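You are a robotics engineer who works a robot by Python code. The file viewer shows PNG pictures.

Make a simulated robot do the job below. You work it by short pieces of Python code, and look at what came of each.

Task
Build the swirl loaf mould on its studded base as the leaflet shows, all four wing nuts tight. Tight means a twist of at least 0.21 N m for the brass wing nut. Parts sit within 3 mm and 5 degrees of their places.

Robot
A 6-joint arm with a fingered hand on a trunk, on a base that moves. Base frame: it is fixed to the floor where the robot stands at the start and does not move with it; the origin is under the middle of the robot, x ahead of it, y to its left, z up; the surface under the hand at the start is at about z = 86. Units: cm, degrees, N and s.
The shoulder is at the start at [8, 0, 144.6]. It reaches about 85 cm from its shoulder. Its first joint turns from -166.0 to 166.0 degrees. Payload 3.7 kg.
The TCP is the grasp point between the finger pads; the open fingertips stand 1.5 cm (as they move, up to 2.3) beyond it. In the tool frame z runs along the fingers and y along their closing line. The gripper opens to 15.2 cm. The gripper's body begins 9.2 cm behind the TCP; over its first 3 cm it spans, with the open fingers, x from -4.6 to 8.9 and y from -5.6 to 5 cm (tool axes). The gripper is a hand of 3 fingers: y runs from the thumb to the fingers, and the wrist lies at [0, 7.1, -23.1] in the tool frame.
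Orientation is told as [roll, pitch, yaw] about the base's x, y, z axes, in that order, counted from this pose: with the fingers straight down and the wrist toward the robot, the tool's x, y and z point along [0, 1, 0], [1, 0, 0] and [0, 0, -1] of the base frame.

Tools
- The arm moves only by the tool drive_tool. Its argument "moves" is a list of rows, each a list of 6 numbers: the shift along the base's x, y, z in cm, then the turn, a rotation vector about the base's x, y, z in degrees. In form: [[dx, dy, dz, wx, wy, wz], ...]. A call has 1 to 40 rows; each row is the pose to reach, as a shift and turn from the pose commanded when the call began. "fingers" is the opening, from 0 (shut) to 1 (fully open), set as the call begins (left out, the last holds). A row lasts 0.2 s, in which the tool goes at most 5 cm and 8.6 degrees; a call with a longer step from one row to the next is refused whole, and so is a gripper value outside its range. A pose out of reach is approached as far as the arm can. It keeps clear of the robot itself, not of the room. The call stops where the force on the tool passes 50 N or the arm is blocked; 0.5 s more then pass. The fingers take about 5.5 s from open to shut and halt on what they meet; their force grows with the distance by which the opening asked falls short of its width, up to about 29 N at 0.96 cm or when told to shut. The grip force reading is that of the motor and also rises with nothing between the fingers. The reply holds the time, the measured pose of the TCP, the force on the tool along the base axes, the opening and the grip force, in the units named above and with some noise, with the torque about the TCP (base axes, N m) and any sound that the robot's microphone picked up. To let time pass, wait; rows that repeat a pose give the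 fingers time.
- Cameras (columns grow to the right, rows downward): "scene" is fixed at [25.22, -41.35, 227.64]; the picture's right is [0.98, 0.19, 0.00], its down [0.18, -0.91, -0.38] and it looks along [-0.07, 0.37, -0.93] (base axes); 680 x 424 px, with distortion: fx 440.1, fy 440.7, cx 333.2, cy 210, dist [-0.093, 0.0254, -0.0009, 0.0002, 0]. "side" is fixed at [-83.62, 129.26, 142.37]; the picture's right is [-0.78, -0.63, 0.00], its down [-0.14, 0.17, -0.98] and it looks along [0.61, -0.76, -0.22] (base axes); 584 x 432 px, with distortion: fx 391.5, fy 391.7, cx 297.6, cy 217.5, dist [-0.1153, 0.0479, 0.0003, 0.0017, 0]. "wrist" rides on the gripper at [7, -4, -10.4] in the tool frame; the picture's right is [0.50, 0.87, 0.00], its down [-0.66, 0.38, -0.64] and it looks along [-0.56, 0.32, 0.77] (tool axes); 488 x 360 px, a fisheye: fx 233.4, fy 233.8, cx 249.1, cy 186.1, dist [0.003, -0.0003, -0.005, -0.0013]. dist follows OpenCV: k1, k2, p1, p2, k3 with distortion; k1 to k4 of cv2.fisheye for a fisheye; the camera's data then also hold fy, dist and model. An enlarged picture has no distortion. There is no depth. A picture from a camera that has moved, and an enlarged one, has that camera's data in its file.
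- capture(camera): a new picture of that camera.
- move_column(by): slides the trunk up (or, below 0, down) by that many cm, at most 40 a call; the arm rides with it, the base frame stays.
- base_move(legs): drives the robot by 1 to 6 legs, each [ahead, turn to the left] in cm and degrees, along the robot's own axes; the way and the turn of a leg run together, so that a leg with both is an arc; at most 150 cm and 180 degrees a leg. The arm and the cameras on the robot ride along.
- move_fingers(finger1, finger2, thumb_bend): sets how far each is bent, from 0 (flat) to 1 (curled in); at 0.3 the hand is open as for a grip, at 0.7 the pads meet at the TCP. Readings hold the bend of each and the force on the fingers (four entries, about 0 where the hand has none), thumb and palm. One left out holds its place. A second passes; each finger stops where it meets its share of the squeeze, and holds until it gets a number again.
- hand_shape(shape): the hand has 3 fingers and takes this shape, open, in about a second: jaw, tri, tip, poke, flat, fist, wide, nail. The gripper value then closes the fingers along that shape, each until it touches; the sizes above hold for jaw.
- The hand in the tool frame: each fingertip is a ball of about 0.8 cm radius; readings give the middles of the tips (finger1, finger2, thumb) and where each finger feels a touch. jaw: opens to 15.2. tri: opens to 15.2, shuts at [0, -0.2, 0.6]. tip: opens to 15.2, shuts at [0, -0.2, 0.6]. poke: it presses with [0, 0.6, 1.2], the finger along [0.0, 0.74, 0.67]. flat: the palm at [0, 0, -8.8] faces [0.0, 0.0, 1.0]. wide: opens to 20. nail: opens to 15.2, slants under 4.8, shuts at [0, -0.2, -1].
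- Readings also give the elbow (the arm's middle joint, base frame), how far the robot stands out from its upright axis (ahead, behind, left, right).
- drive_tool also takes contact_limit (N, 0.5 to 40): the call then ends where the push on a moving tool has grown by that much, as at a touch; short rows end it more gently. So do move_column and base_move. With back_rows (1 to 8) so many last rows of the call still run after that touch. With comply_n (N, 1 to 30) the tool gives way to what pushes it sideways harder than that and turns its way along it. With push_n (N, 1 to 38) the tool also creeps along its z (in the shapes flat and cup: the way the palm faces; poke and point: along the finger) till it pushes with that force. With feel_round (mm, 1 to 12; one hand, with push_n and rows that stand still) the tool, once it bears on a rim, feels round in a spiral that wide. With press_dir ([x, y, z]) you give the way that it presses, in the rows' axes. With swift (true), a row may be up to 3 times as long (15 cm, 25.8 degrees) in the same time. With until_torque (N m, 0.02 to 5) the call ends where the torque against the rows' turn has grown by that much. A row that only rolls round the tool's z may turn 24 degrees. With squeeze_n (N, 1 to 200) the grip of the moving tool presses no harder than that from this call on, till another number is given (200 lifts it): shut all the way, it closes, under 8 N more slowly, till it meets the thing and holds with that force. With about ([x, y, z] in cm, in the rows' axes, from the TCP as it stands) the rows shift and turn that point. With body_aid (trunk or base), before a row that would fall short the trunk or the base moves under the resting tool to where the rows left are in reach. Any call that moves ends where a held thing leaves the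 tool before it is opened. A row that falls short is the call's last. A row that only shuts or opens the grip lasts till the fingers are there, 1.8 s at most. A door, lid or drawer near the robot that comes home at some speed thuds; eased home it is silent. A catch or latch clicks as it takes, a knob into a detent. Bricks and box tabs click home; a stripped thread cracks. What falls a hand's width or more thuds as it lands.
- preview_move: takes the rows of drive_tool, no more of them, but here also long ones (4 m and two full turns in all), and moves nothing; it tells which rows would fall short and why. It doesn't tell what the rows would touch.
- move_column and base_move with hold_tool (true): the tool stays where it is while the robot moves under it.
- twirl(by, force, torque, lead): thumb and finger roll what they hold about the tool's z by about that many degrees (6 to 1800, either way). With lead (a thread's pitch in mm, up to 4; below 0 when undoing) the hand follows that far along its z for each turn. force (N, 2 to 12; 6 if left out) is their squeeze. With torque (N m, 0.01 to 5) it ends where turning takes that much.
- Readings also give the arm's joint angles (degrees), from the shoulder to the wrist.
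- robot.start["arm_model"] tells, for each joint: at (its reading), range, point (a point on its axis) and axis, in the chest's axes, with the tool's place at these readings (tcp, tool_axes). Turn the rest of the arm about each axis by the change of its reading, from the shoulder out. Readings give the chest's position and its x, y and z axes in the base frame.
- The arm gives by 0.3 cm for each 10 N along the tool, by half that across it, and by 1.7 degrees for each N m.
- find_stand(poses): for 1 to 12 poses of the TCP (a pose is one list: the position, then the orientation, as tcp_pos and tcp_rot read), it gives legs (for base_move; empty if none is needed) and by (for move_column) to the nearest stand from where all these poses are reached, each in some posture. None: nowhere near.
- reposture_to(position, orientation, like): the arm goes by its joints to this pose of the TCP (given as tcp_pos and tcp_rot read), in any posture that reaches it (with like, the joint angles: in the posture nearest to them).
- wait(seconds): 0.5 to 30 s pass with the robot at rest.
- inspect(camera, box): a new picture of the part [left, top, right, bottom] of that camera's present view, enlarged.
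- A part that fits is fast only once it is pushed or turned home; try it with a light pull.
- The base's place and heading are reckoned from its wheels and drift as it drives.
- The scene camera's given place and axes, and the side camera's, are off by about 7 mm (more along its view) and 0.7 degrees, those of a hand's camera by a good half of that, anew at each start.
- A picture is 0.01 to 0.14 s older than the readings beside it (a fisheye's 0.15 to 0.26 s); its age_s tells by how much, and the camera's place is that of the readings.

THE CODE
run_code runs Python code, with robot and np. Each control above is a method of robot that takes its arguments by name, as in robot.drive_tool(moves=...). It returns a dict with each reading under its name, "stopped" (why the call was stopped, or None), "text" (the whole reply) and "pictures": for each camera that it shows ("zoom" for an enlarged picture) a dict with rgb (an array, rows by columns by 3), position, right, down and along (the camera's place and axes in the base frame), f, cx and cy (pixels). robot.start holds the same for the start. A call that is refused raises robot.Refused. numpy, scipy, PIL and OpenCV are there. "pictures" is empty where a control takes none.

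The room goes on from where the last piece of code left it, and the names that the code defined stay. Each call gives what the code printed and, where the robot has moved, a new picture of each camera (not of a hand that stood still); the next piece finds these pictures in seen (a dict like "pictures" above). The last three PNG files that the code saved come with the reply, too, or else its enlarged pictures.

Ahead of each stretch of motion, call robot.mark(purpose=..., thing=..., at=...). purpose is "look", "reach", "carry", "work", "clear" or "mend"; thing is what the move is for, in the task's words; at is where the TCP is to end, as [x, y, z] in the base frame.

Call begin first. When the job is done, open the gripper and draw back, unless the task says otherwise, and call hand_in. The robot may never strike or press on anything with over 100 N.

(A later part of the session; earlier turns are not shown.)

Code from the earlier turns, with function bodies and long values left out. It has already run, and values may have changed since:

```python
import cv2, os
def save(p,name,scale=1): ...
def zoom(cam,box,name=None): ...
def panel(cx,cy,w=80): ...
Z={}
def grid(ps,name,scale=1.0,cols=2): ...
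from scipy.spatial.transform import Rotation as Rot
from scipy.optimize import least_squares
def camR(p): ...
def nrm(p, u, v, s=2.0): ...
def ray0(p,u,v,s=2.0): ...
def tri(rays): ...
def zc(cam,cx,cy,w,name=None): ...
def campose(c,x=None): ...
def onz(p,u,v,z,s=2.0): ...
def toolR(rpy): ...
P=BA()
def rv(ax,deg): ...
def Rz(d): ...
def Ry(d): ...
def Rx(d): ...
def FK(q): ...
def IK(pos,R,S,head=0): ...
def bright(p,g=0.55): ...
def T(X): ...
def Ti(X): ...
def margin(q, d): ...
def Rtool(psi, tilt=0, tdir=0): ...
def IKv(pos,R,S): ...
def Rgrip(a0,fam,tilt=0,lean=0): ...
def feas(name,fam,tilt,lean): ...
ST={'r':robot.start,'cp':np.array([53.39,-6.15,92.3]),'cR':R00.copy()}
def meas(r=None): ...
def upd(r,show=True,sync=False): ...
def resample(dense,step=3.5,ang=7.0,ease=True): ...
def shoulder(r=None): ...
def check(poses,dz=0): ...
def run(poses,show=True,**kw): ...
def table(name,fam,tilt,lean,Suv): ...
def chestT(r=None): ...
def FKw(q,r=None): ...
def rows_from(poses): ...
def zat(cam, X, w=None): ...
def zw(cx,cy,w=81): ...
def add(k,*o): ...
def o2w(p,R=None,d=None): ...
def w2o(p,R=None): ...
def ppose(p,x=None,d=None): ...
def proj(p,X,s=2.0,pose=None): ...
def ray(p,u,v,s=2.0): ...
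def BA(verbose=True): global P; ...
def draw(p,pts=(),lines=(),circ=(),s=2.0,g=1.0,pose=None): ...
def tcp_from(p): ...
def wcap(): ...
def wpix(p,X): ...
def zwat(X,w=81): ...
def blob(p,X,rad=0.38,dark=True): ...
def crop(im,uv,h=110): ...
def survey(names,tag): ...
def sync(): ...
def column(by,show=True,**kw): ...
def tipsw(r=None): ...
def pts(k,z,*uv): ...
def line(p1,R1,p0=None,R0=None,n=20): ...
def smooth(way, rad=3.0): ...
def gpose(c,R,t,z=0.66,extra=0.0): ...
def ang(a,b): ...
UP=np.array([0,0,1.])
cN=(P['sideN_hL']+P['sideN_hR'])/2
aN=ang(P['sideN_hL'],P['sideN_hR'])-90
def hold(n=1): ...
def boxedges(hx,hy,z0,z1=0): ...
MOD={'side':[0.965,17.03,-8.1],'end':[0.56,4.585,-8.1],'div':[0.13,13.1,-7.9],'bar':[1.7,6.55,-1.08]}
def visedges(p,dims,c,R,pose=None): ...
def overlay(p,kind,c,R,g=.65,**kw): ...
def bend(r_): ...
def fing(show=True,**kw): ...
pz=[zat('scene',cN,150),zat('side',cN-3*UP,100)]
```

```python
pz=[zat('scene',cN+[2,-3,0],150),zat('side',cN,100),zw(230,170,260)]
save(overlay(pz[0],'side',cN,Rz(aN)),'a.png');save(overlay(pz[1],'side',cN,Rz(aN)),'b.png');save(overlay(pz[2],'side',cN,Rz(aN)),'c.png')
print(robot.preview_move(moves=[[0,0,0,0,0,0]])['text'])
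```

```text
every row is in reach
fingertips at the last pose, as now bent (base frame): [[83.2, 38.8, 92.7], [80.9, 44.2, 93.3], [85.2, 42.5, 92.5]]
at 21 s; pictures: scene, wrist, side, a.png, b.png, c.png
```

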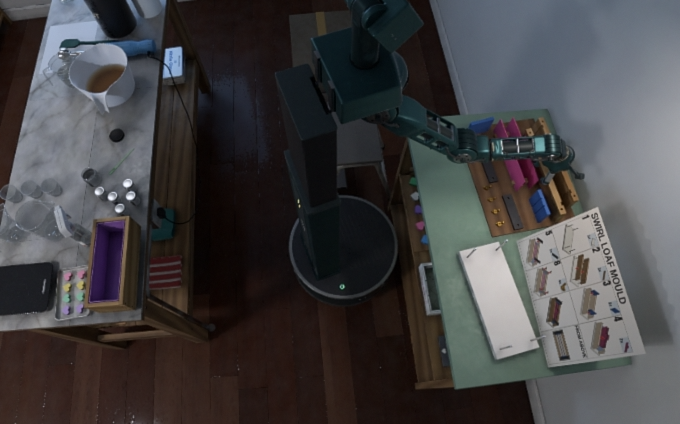

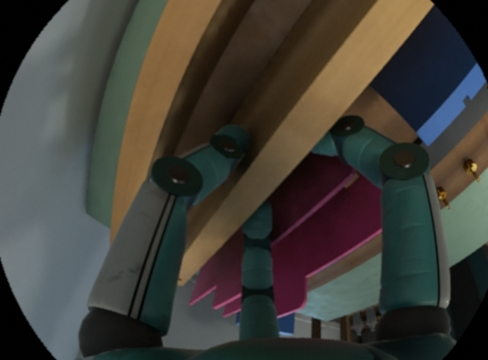

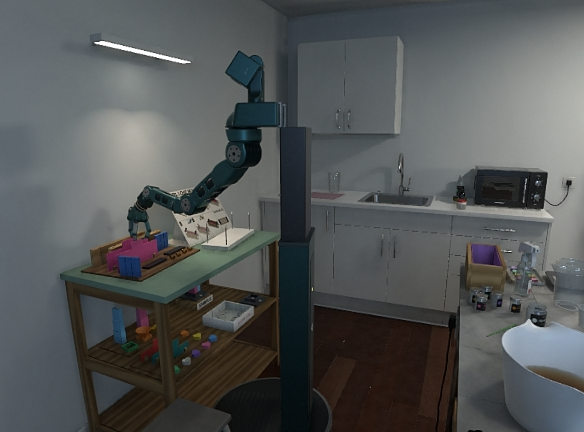

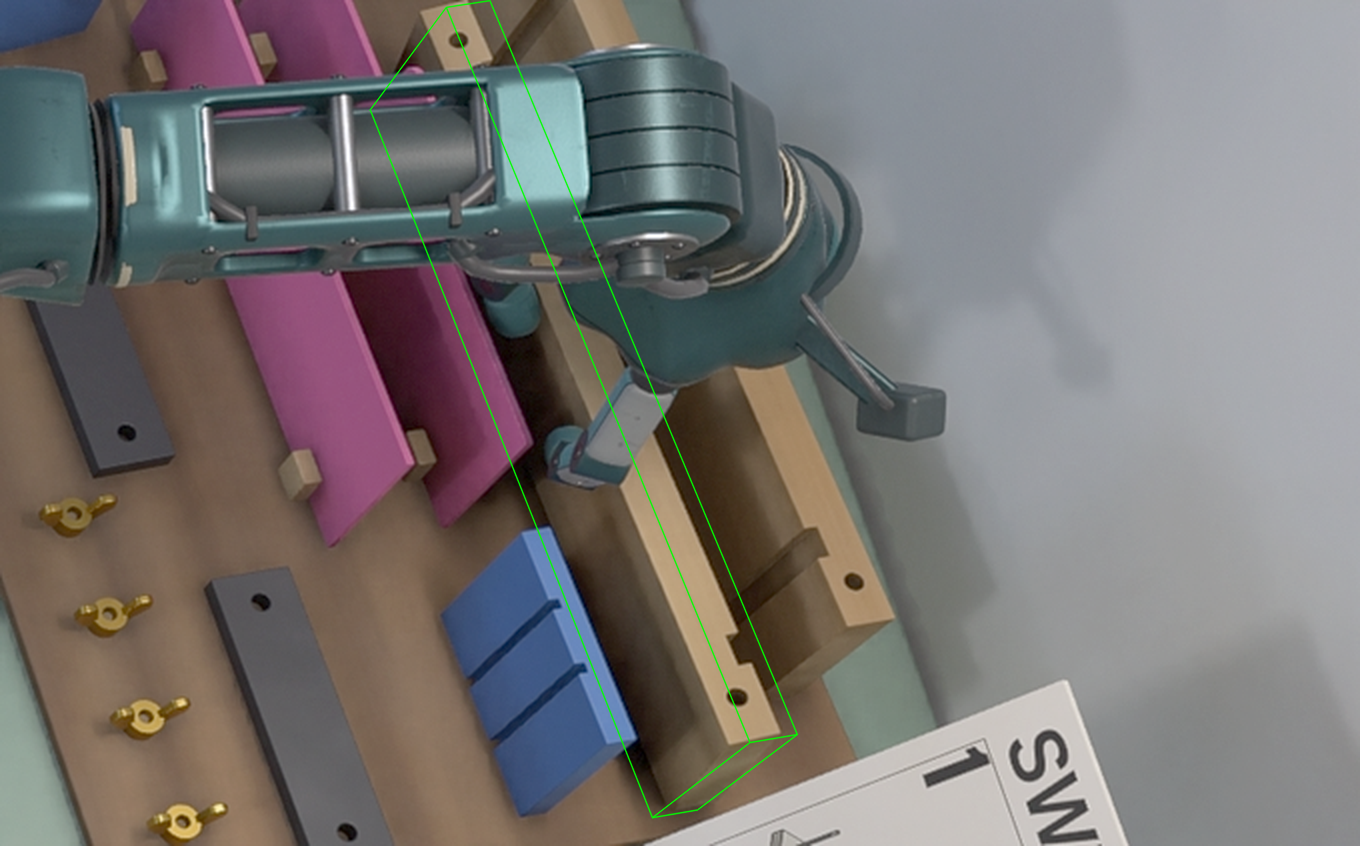

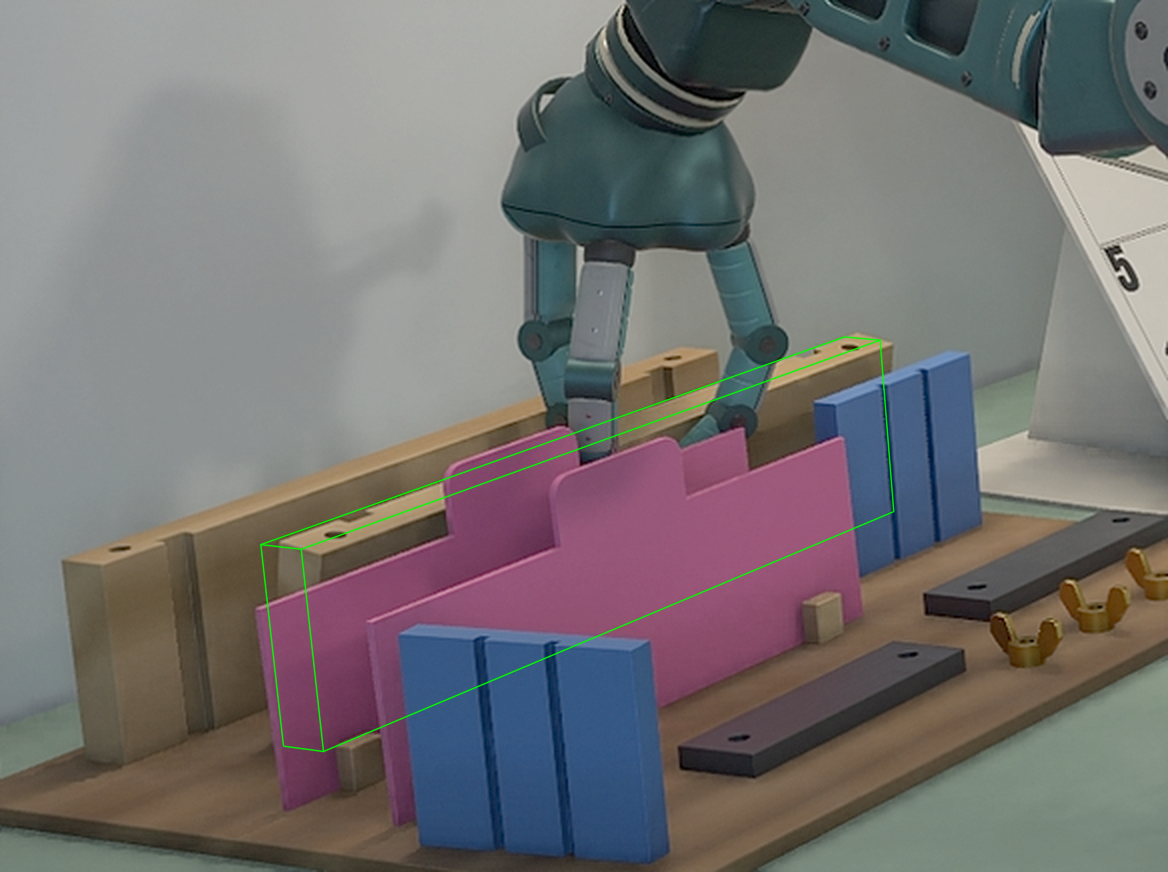

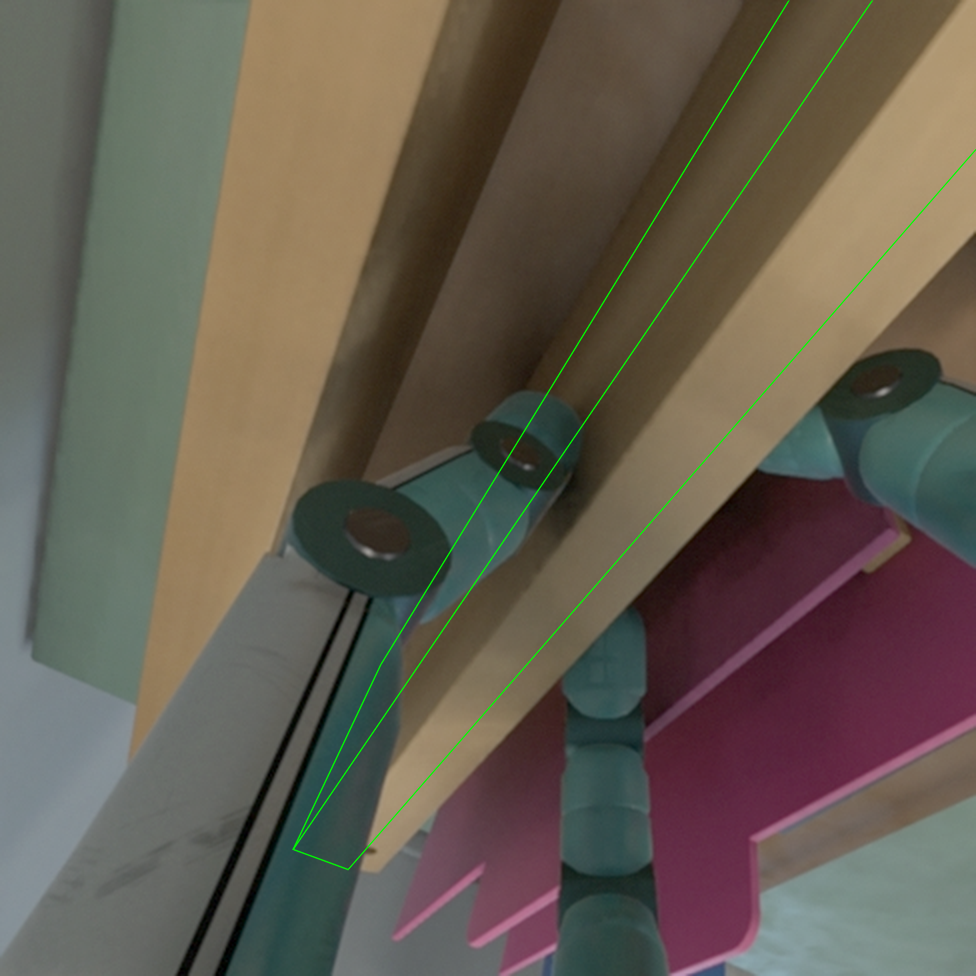

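```python
robot.mark(purpose='carry',thing='near side board',at=w2o((P['stNL_top']+P['stNR_top'])/2-2.5*UP).tolist())
poses=[(ST['cp']+dz*UP,ST['cR']) for dz in (0.25,0.6,1.1,1.7,2.2,2.5)]
r=run(poses)
pz=[zat('scene',cN+[2,-3,2],150),zat('side',cN,100)]
grid([overlay(pz[0],'side',cN+2.5*UP,Rz(aN)),overlay(pz[1],'side',cN+2.5*UP,Rz(aN))],'a.png',.6)
```

```text
clock: 23.4; tcp_pos: [83.67, 41.77, 96.12]; tcp_rot: [-4.0, 5.8, -159.3]; force: [-0.2, 0.7, -3.6]; wrist_torque: [0.0, 0.0, 0.0]; gripper_width: 2.74; finger_force: 9.0; bend: [0.58, 0.57, 0.7]; finger forces: [4.7, 4.1, 0.0, 0.0, 9.0, 0.1]; fingertips: [[2.8, 1.66, 0.52], [-2.95, 1.78, 0.53], [-0.04, -1.53, 1.57]]; touch: [[2.77, 0.96, 0.56], [-2.93, 1.02, 0.69], [-0.08, -0.9, 1.41]]; joint angles: [23.4, 46.7, 0.0, 59.9, 13.6, -62.6, 167.3]; joints allow a turn about the tool's z of: [0.0, -60.0]
err to goal [-0.04 -0.04 -0.19] [-0.07  0.19  0.18]
at 23 s; pictures: scene, wrist, side, a.png
```

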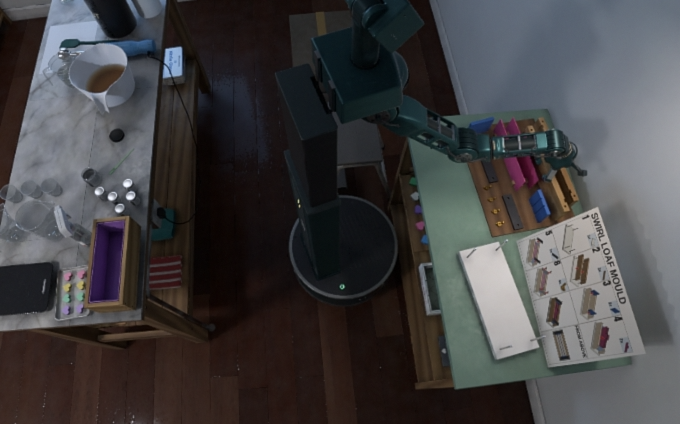

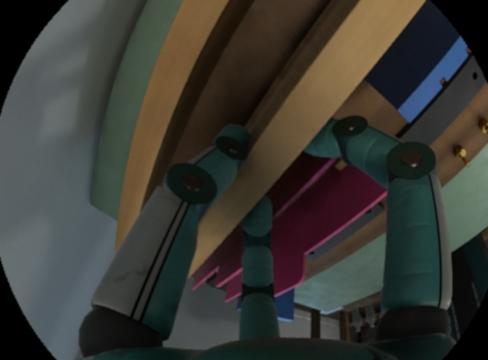

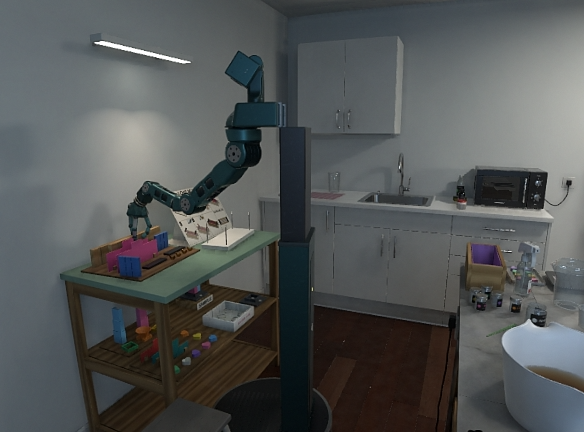

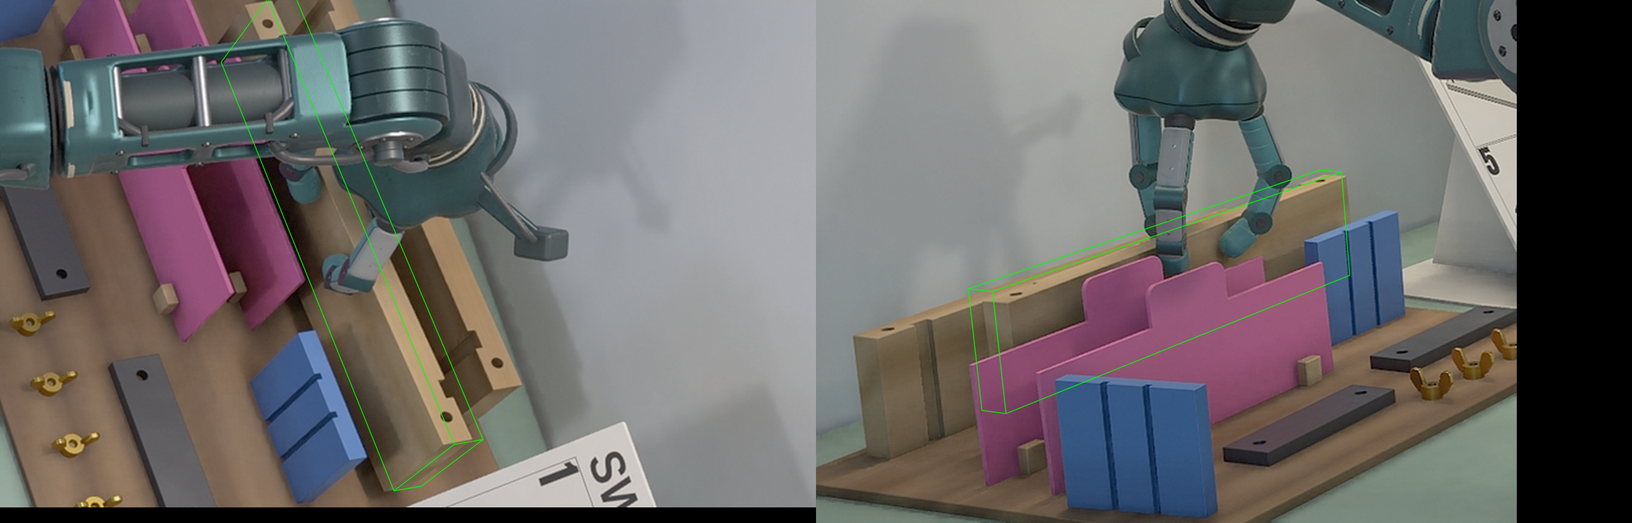

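```python
from scipy.ndimage import map_coordinates
def iscol(kind,c):
    r_,g_,b_=c[...,0]+1.,c[...,1]+1.,c[...,2]+1.
    if kind=='side': return (r_>1.05*g_)&(g_>1.12*b_)
    if kind=='end': return (b_>1.5*r_)&(b_>1.3*g_)
    if kind=='div': return (r_>1.5*g_)&(b_>1.1*g_)
    if kind=='bar': return (abs(r_/g_-1)<0.17)&(abs(b_/g_-1.05)<0.22)&(g_<100)
def edgepts(p,kind,dims,c,R,rng,ds=0.4,only=None):
    if 'fl' not in p: p['fl']=cv2.GaussianBlur(np.sqrt(p['rgb'].astype(np.float32))*16,(0,0),0.8)
    im=p['fl'];H,W=im.shape[:2];pose=ppose(p);o,Rc=pose;out=[];E=boxedges(*dims);ol=R.T@(o-c)
    for i,a,b in visedges(p,dims,c,R,pose):
        if only is not None and i not in only: continue
        L=np.linalg.norm(b-a);n=int(max(3,min(L/ds,40)))
        if L<0.5: continue
        v=ol-(E[i,0]+E[i,1])/2;v/=np.linalg.norm(v);f1,f2=v@E[i,2],v@E[i,3]
        inward=R@(-E[i,3] if f1>f2 else -E[i,2])
        for t in np.linspace(min(.3/L,.3),1-min(.3/L,.3),n):
            X=a+(b-a)*t;dep=(X-o)@Rc[:,2]
            if dep<3: continue
            uv=proj(p,X,1.0,pose)
            if not(8<uv[0]<W-8 and 8<uv[1]<H-8): continue
            tg=proj(p,X+(b-a)/L*0.1,1.0,pose)-uv
            if np.linalg.norm(tg)*dep/p['f']<0.015: continue
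            tg/=np.linalg.norm(tg);nn=np.array([-tg[1],tg[0]])
            if (proj(p,X+inward*0.1,1.0,pose)-uv)@nn>0: nn=-nn
            m=np.cross(b-a,X-o);m/=np.linalg.norm(m);sc=abs((proj(p,X+m*0.05,1.0,pose)-uv)@nn)/0.05
            k=max(2.5,rng*sc);ss=np.arange(-k-4,k+4.01,0.5)
            xy=uv+ss[:,None,None]*nn+np.arange(-2,3)[None,:,None]*tg
            pr=np.stack([map_coordinates(im[...,ch],[xy[...,1],xy[...,0]],order=1,mode='nearest').mean(1) for ch in range(3)],-1)
            gm=np.linalg.norm(np.gradient(pr,axis=0),axis=1)*2
            col=iscol(kind,(pr/16)**2)
            cand=[j for j in range(7,len(ss)-7) if gm[j]>=gm[j-1] and gm[j]>gm[j+1] and gm[j]>3.0 and col[j-5] and (col[j+5] or not(f1>0.1 and f2>0.1) or kind=='div')]
            if not cand: continue
            j=max(cand,key=lambda j:np.sqrt(gm[j])*np.exp(-0.5*(ss[j]/k)**2))
            s_=ss[j]+0.25*(gm[j-1]-gm[j+1])/(gm[j-1]-2*gm[j]+gm[j+1]-1e-9)
            out.append((R.T@(X-c),uv+s_*nn,nn,sc,i))
    return out
def fit(pics,kind,c,R,rngs=(0.6,0.3,0.15,0.1),prior=(1,1,1,4,4,4),name='a.png',scale=None,show=True,cols=2):
    dims=MOD[kind];c0=np.array(c,float);R0=R.copy();x=np.zeros(6);poses_=[ppose(p) for p in pics]
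    mk=lambda x:(c0+R0@x[:3],R0@Rot.from_rotvec(np.radians(x[3:])).as_matrix())
    for rng in rngs:
        c,R=mk(x);D=[edgepts(p,kind,dims,c,R,rng,only=p.get('only')) for p in pics]
        A=[[np.array([e[k] for e in d]) for k in range(4)] if d else None for d in D]
        def res(x):
            c,R=mk(x);r=[x/np.array(prior)*0.1]
            for p,a,po in zip(pics,A,poses_):
                if a: r.append(((proj(p,c+a[0]@R.T,1.0,po)-a[1])*a[2]).sum(1)/a[3])
            return np.concatenate(r)
        sol=least_squares(res,x,loss='cauchy',f_scale=max(0.03,rng/5));x=sol.x
    c,R=mk(x);rr=sol.fun[6:];ims=[];k=0;st=[]
    for p,a in zip(pics,A):
        im=overlay(p,kind,c,R)
        if a:
            e=rr[k:k+len(a[0])];k+=len(e);st.append(f"{p['cam']}:{(abs(e)<0.08).sum()}/{len(e)} med{np.median(abs(e)):.3f}")
            for uv,ee in zip(a[1],e): cv2.circle(im,tuple(int(round(w*2+.5)) for w in uv),2,(255,255,0) if abs(ee)<0.08 else (255,0,0),-1)
        ims.append(im)
    if name: grid(ims,name,scale or (0.6 if len(ims)>1 else 1),min(cols,len(ims)))
    if show: print(st)
    return c,R
def desc(c,R,c0,a0):
    return np.round(np.r_[Rz(-a0)@(c-c0),np.degrees(Rot.from_matrix(Rz(-a0)@R).as_rotvec())],2)
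def tcpw(): return o2w(*tcp_from(wcap()))
def inhand(c,R):
    p,Rt=tcpw();return Rt.T@(c-p),Rt.T@R
def predicted(H):
    p,Rt=tcpw();return p+Rt@H[0],Rt@H[1]
pz.append(zw(280,120,230))
c,R=fit(pz,'side',cN+Rz(aN)@[-0.5,0,2.2],Rz(aN))
print(desc(c,R,cN,aN));H=inhand(c,R)
```

```text
['scene:89/108 med0.032', 'side:86/95 med0.017', 'wrist:38/46 med0.027']
[-0.93  0.19  2.07 -0.55  0.35  1.34]
at 23 s; pictures: a.png
```

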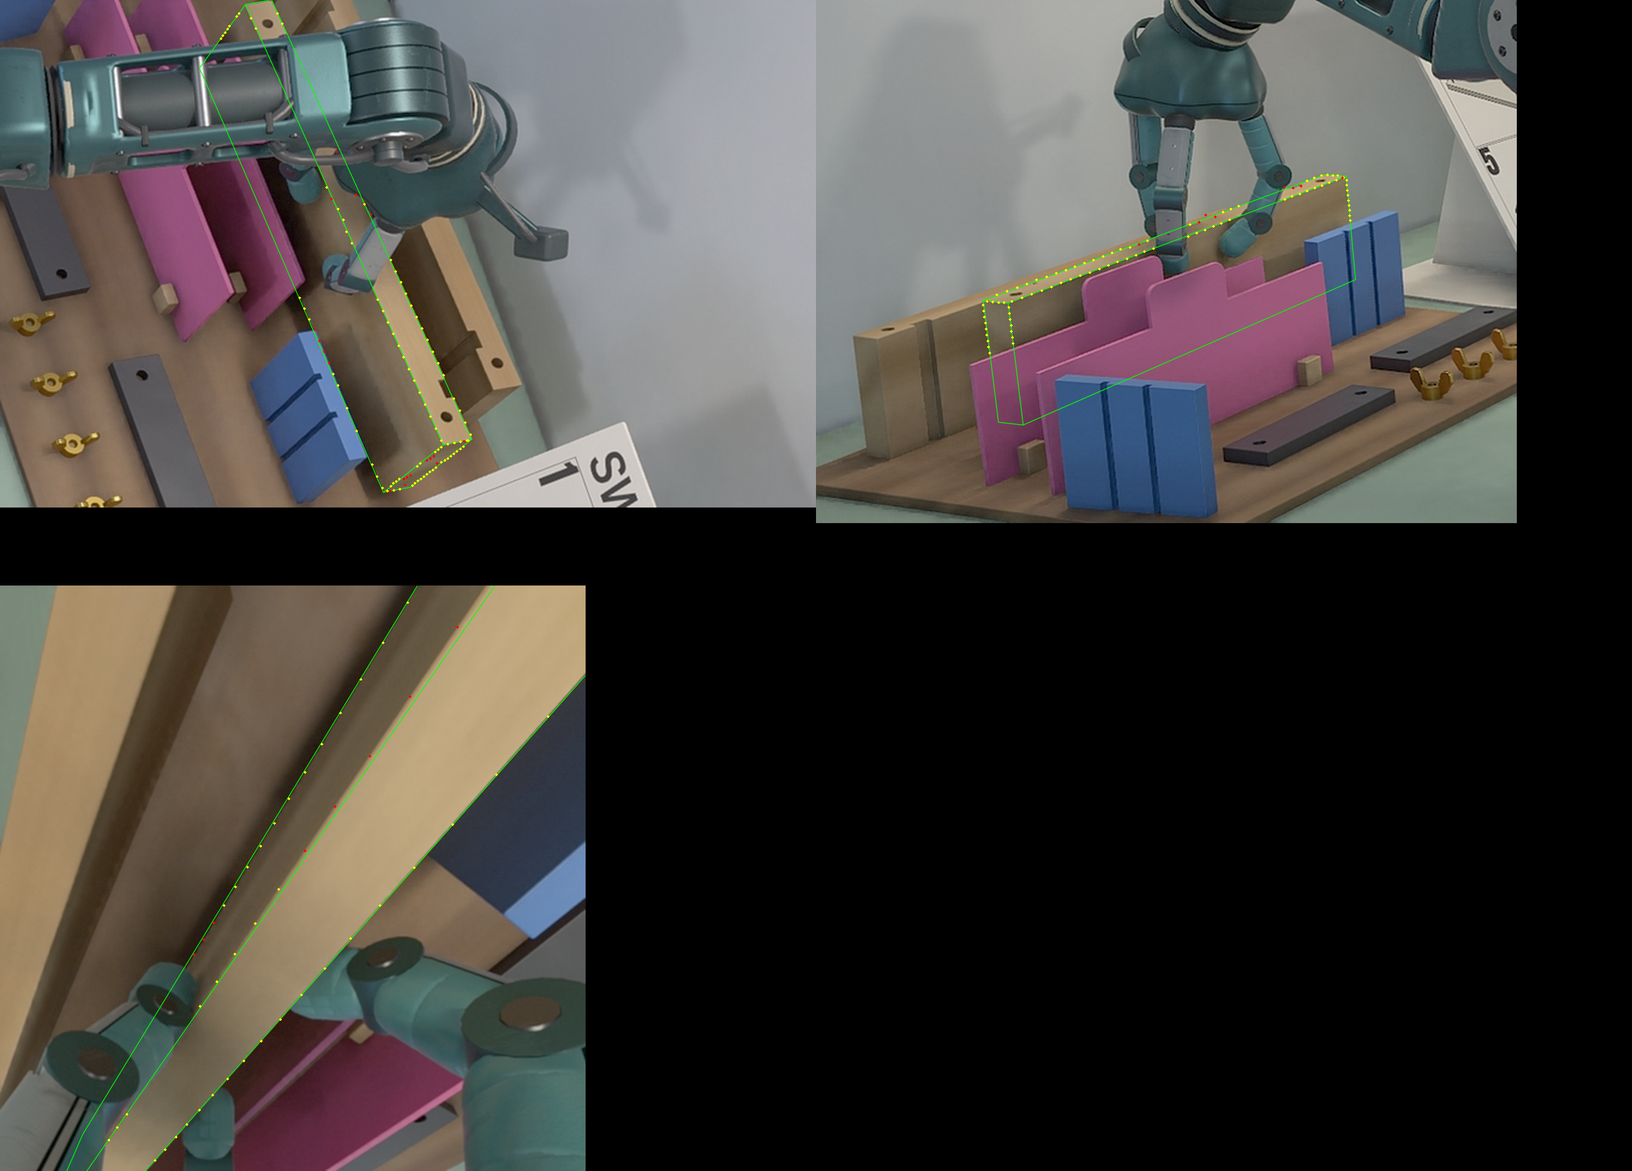

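```python
def toolfor(H,c,R):
    Rt=R@H[1].T;return w2o(np.asarray(c)-Rt@H[0],Rt)
def cmdH(c,R):
    p,Rt=o2w(ST['cp'],ST['cR']);return Rt.T@(c-p),Rt.T@R
ST_=lambda k:P['st'+k+'_top']
aM=(ang(ST_('NL'),ST_('NR'))+ang(ST_('FL'),ST_('FR')))/2-90;RM=Rz(aM)
cM=np.mean([ST_(k) for k in('NL','NR','FL','FR')],0);ZS=cM[2];ZB=P['stNR_bot'][2]
tN=(ST_('NL')+ST_('NR'))/2
H=cmdH(c,R)
way=[toolfor(H,[c[0],c[1],102],Rz(aN+2.5)),toolfor(H,[c[0],c[1],109],Rz(aM+2)),toolfor(H,Ti([73,13,109]),Rz(aM+2)),toolfor(H,Ti([63,-19,109]),RM),toolfor(H,tN+(8.1+1.2)*UP,RM)]
poses=resample(smooth(way,[1,3,10,3]),2.4,4)
if check(poses):
    print(robot.preview_move(moves=rows_from(poses))['text'])
    r=run(poses)
    c,R=predicted(inhand(c,R)) if False else (tN+(8.1+1.2)*UP,RM)
    pz=[zat('scene',c+R@[0,-9,-4],115),zat('scene',c+R@[0,9,-4],115),zat('side',c-5*UP,95),zw(280,120,230)]
    c,R=fit(pz,'side',c,R);print(desc(c,R,tN+8.1*UP,aM))
```

```text
n=31 dmax=55.6 j6min=-112.3 j7 126.8..169.9 j4 61..118 elbow zmin=109
every row is in reach
fingertips at the last pose, as now bent (base frame): [[66.1, -9.9, 106.5], [63.7, -4.6, 106.8], [67.9, -6.0, 106.0]]
clock: 30.1; tcp_pos: [66.47, -6.74, 107.41]; tcp_rot: [-4.6, 6.4, -157.2]; force: [-0.1, 0.0, -3.4]; wrist_torque: [0.0, 0.01, 0.03]; gripper_width: 2.73; finger_force: 9.0; bend: [0.58, 0.57, 0.7]; finger forces: [4.8, 4.2, 0.1, 0.0, 8.9, 0.0]; fingertips: [[2.8, 1.66, 0.52], [-2.95, 1.78, 0.53], [-0.05, -1.42, 1.47]]; touch: [[2.82, 1.05, 0.66], [-2.95, 1.09, 0.67], [0.04, -0.92, 1.35]]; joint angles: [81.0, 56.9, 0.0, 63.1, 46.3, -101.8, 126.7]; joints allow a turn about the tool's z of: [50.0, -40.0]
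err to goal [0.07 0.05 0.01] [ 0.06 -0.03  0.07]
['scene:67/68 med0.006', 'scene:40/41 med0.009', 'side:136/160 med0.027', 'wrist:0/9 med0.118']
[-0.07  0.13  1.27 -0.19  0.6   0.06]
at 30 s; pictures: scene, wrist, side, a.png
```

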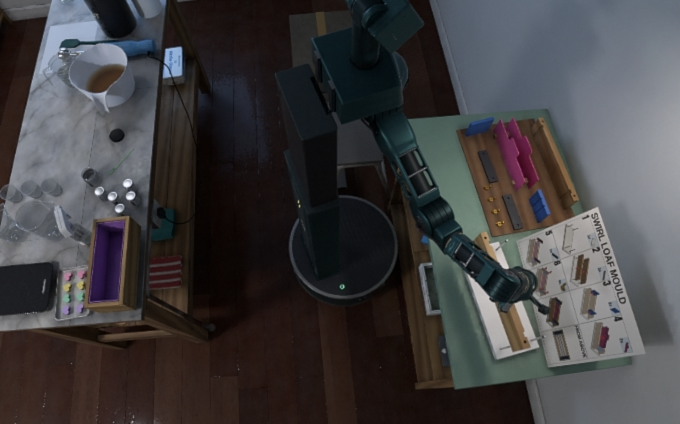

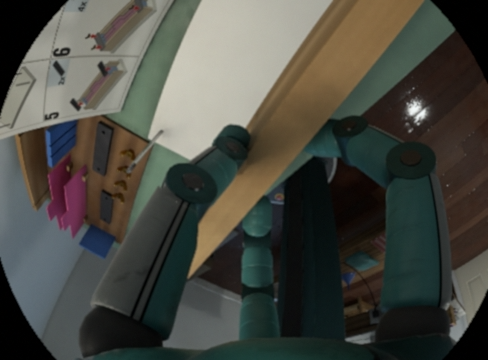

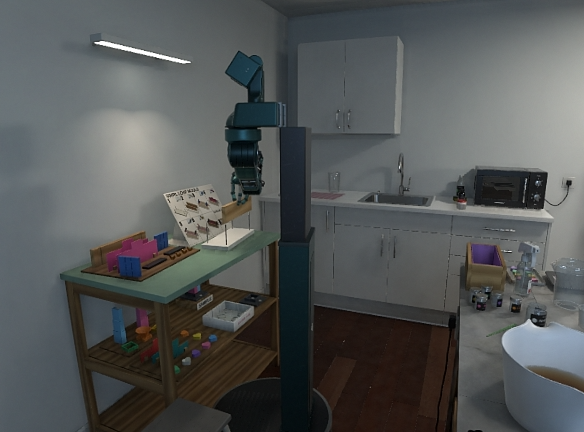

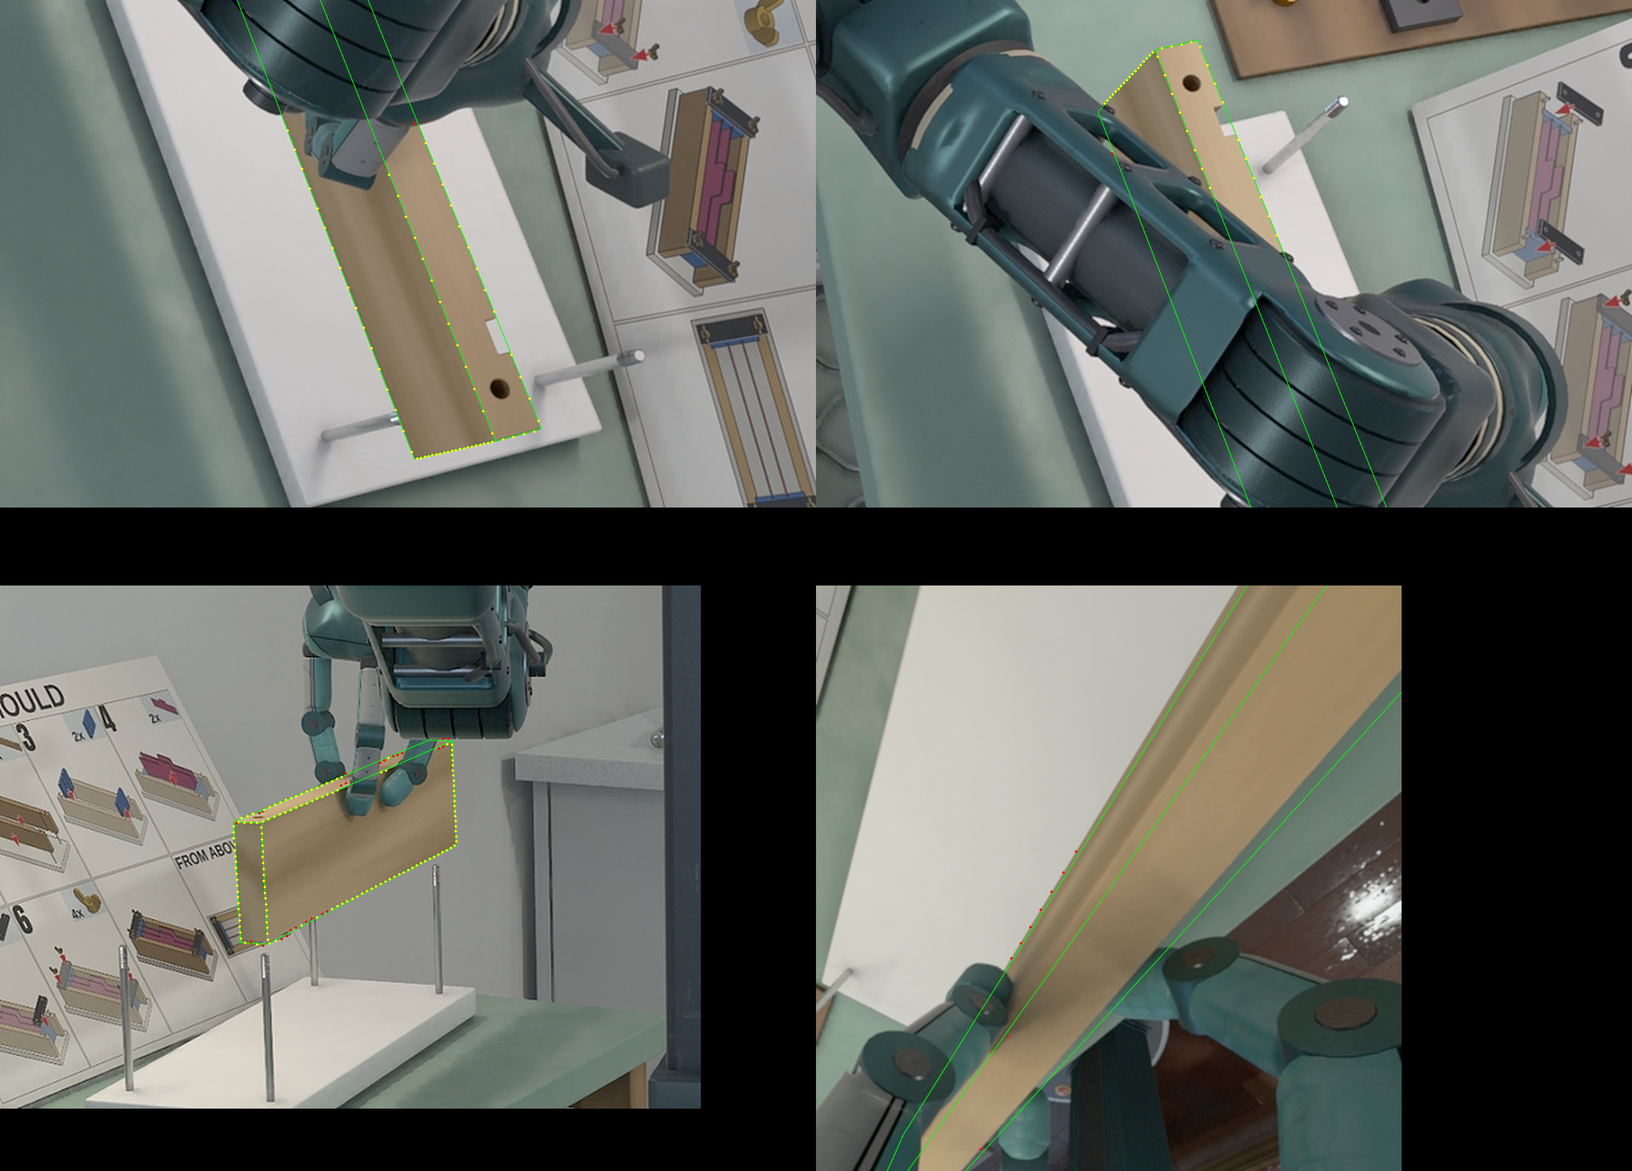

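```python
sv=survey(['stFL_top','bar1_hL','bar1_hR','bar2_hL','bar2_hR'],'C_')
for k,a,u,v in sv: print(k,T(onz(Z[a],u,v,P[k][2])-P[k]),u,v)
c,R=fit(pz[:3],'side',c,R,name=None);print(desc(c,R,tN+8.1*UP,aM))
def goto(c,R,ct,Rt,step=0.6,ang=1.5,**kw):
    g=toolfor(cmdH(c,R),ct,Rt);poses=resample(line(*g),step,ang)
    assert check(poses);return run(poses,**kw)
ct=tN+(8.1+0.3)*UP
r=goto(c,R,ct,RM)
def lookside(c,R,name='b.png'):
    global pz
    pz=[zat('scene',c+R@[0,-9,-4],115),zat('scene',c+R@[0,9,-4],115),zat('side',c-5*UP,95)]
    return fit(pz,'side',c,R,name=name,scale=0.5)
c,R=lookside(ct,RM);print(desc(c,R,tN+8.1*UP,aM))
```

```text
stFL_top [-0.01 -0.3   0.  ] 560.9784970538972 493.26478300555283
bar1_hL [-0.61 -1.18  0.  ] 604.645483557365 433.4795352710761
bar1_hR [-0.5 -0.8  0. ] 592.6664168720404 464.9292560728127
bar2_hL [-0.42 -0.51  0.  ] 596.8624293791521 509.40002455277784
bar2_hR [-0.28 -0.21  0.  ] 601.3057592844023 552.6417351694203
['scene:67/68 med0.006', 'scene:40/41 med0.008', 'side:135/160 med0.028']
[-0.07  0.13  1.28 -0.19  0.62  0.06]
n=2 dmax=55.4 j6min=-101.3 j7 125.7..126.3 j4 62..63 elbow zmin=119
clock: 31.3; tcp_pos: [66.64, -6.94, 106.47]; tcp_rot: [-4.9, 6.9, -157.1]; force: [0.1, 1.0, -3.1]; wrist_torque: [-0.01, -0.02, -0.02]; gripper_width: 2.73; finger_force: 9.3; bend: [0.58, 0.57, 0.7]; finger forces: [4.7, 4.2, 0.0, 0.1, 8.9, 0.1]; fingertips: [[2.8, 1.66, 0.52], [-2.95, 1.78, 0.53], [-0.05, -1.42, 1.47]]; touch: [[2.8, 1.01, 0.66], [-2.95, 1.05, 0.67], [0.0, -0.96, 1.43]]; joint angles: [81.2, 56.4, 0.0, 61.7, 46.8, -100.6, 125.5]; joints allow a turn about the tool's z of: [50.0, -40.0]
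err to goal [ 0.12 -0.06  0.05] [0.09 0.11 0.26]
['scene:67/67 med0.006', 'scene:41/42 med0.010', 'side:127/159 med0.029']
[0.01 0.02 0.35 0.15 0.07 0.06]
at 31 s; pictures: scene, wrist, side, a.png, b.png
```

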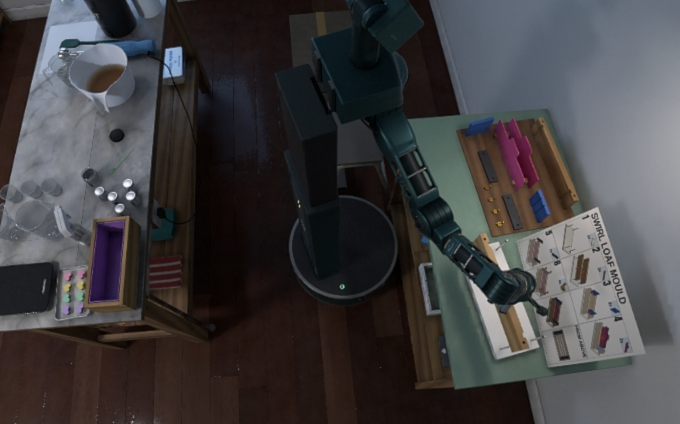

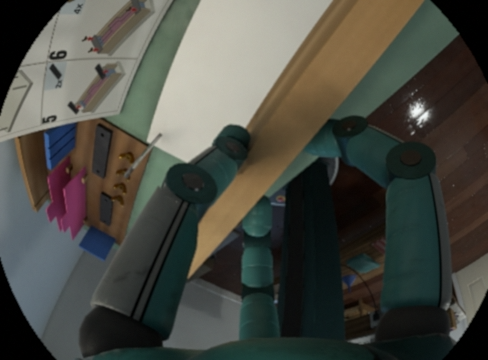

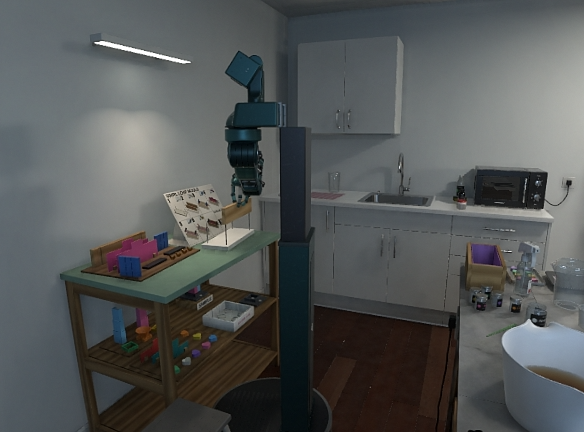

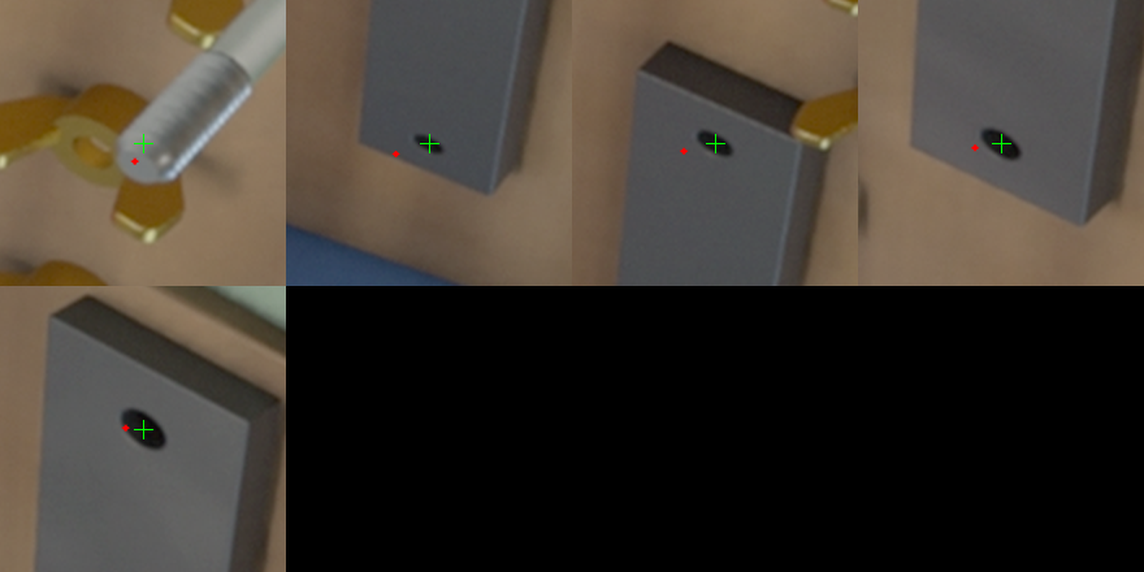

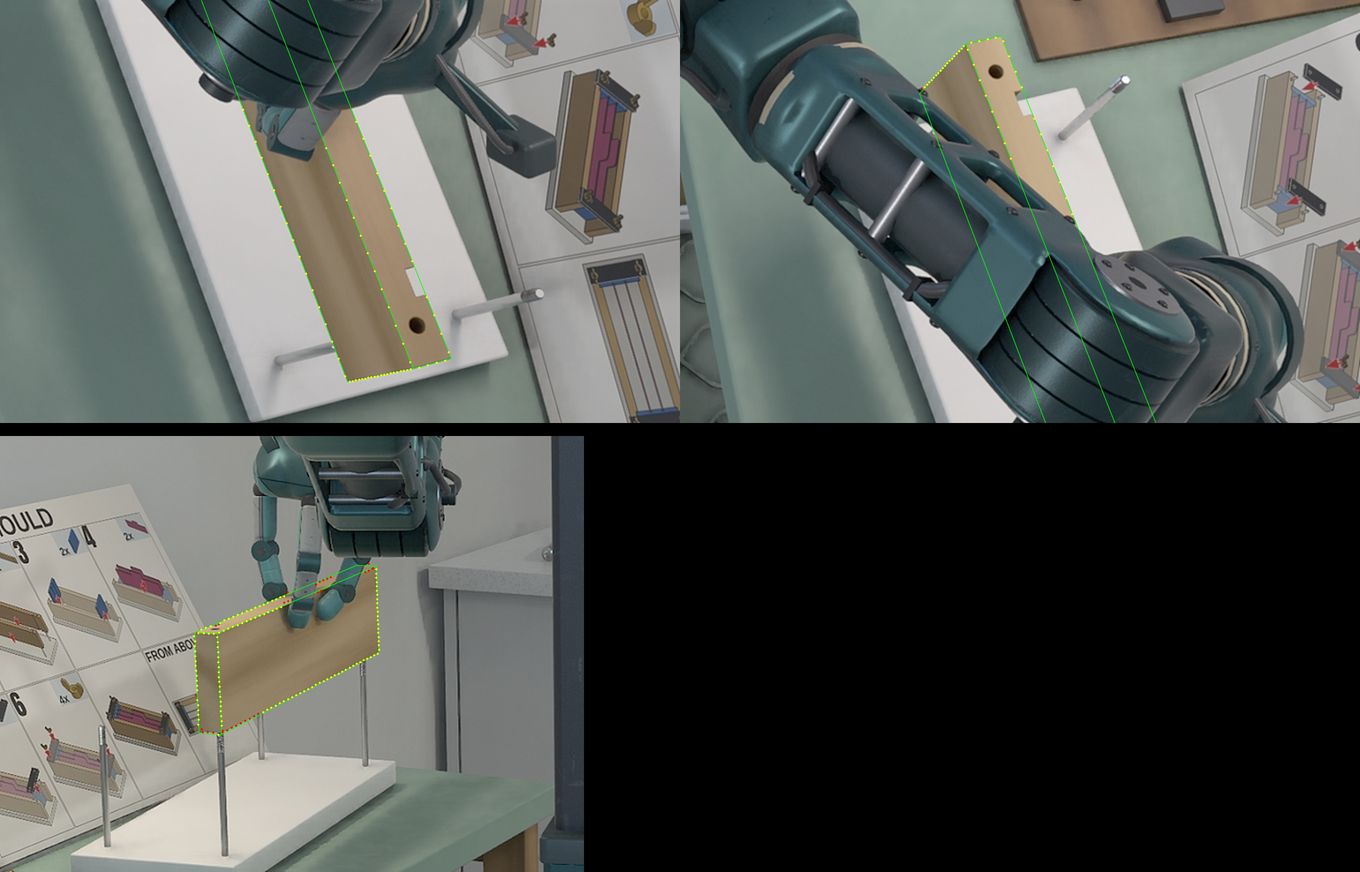

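```python
def down(zs,**kw):
    poses=[(ST['cp']-z*UP,ST['cR']) for z in zs];assert check(poses);return run(poses,**kw)
zs=list(np.arange(0.2,1.21,0.2))+list(np.arange(1.65,9.8,0.45))+[10.1,10.35,10.55,10.65]
r=down(zs,contact_limit=3.5)
c,R=lookside(tN+(meas()[0][2]-106.47+8.45)*UP,RM);print(desc(c,R,np.r_[tN[:2],ZB+8.1],aM))
```

```text
n=29 dmax=57.6 j6min=-100.4 j7 113.1..125.5 j4 50..62 elbow zmin=116
clock: 38.3; tcp_pos: [66.59, -6.89, 95.76]; tcp_rot: [-4.9, 6.9, -157.1]; force: [-0.8, 0.3, -1.8]; wrist_torque: [0.05, -0.03, -0.04]; gripper_width: 2.73; finger_force: 9.3; bend: [0.58, 0.57, 0.7]; finger forces: [5.4, 4.2, 0.0, 0.1, 9.3, 0.0]; fingertips: [[2.8, 1.66, 0.52], [-2.95, 1.78, 0.53], [-0.05, -1.42, 1.47]]; touch: [[2.74, 0.99, 0.61], [-2.99, 1.1, 0.7], [-0.02, -0.89, 1.46]]; joint angles: [81.1, 51.1, 0.0, 49.7, 45.8, -88.4, 113.0]; joints allow a turn about the tool's z of: [50.0, -20.0]; stopped in row 29: the force on the tool changed by as much as was asked; the commanded pose now lies on the row's line, as far along as the tool got
err to goal [ 0.07 -0.01 -0.01] [0.09 0.11 0.26]
['scene:64/64 med0.017', 'scene:36/36 med0.014', 'side:147/157 med0.016']
[ 0.06  0.01 -0.06 -0.15 -0.12 -0.05]
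at 38 s; pictures: scene, wrist, side, b.png
```

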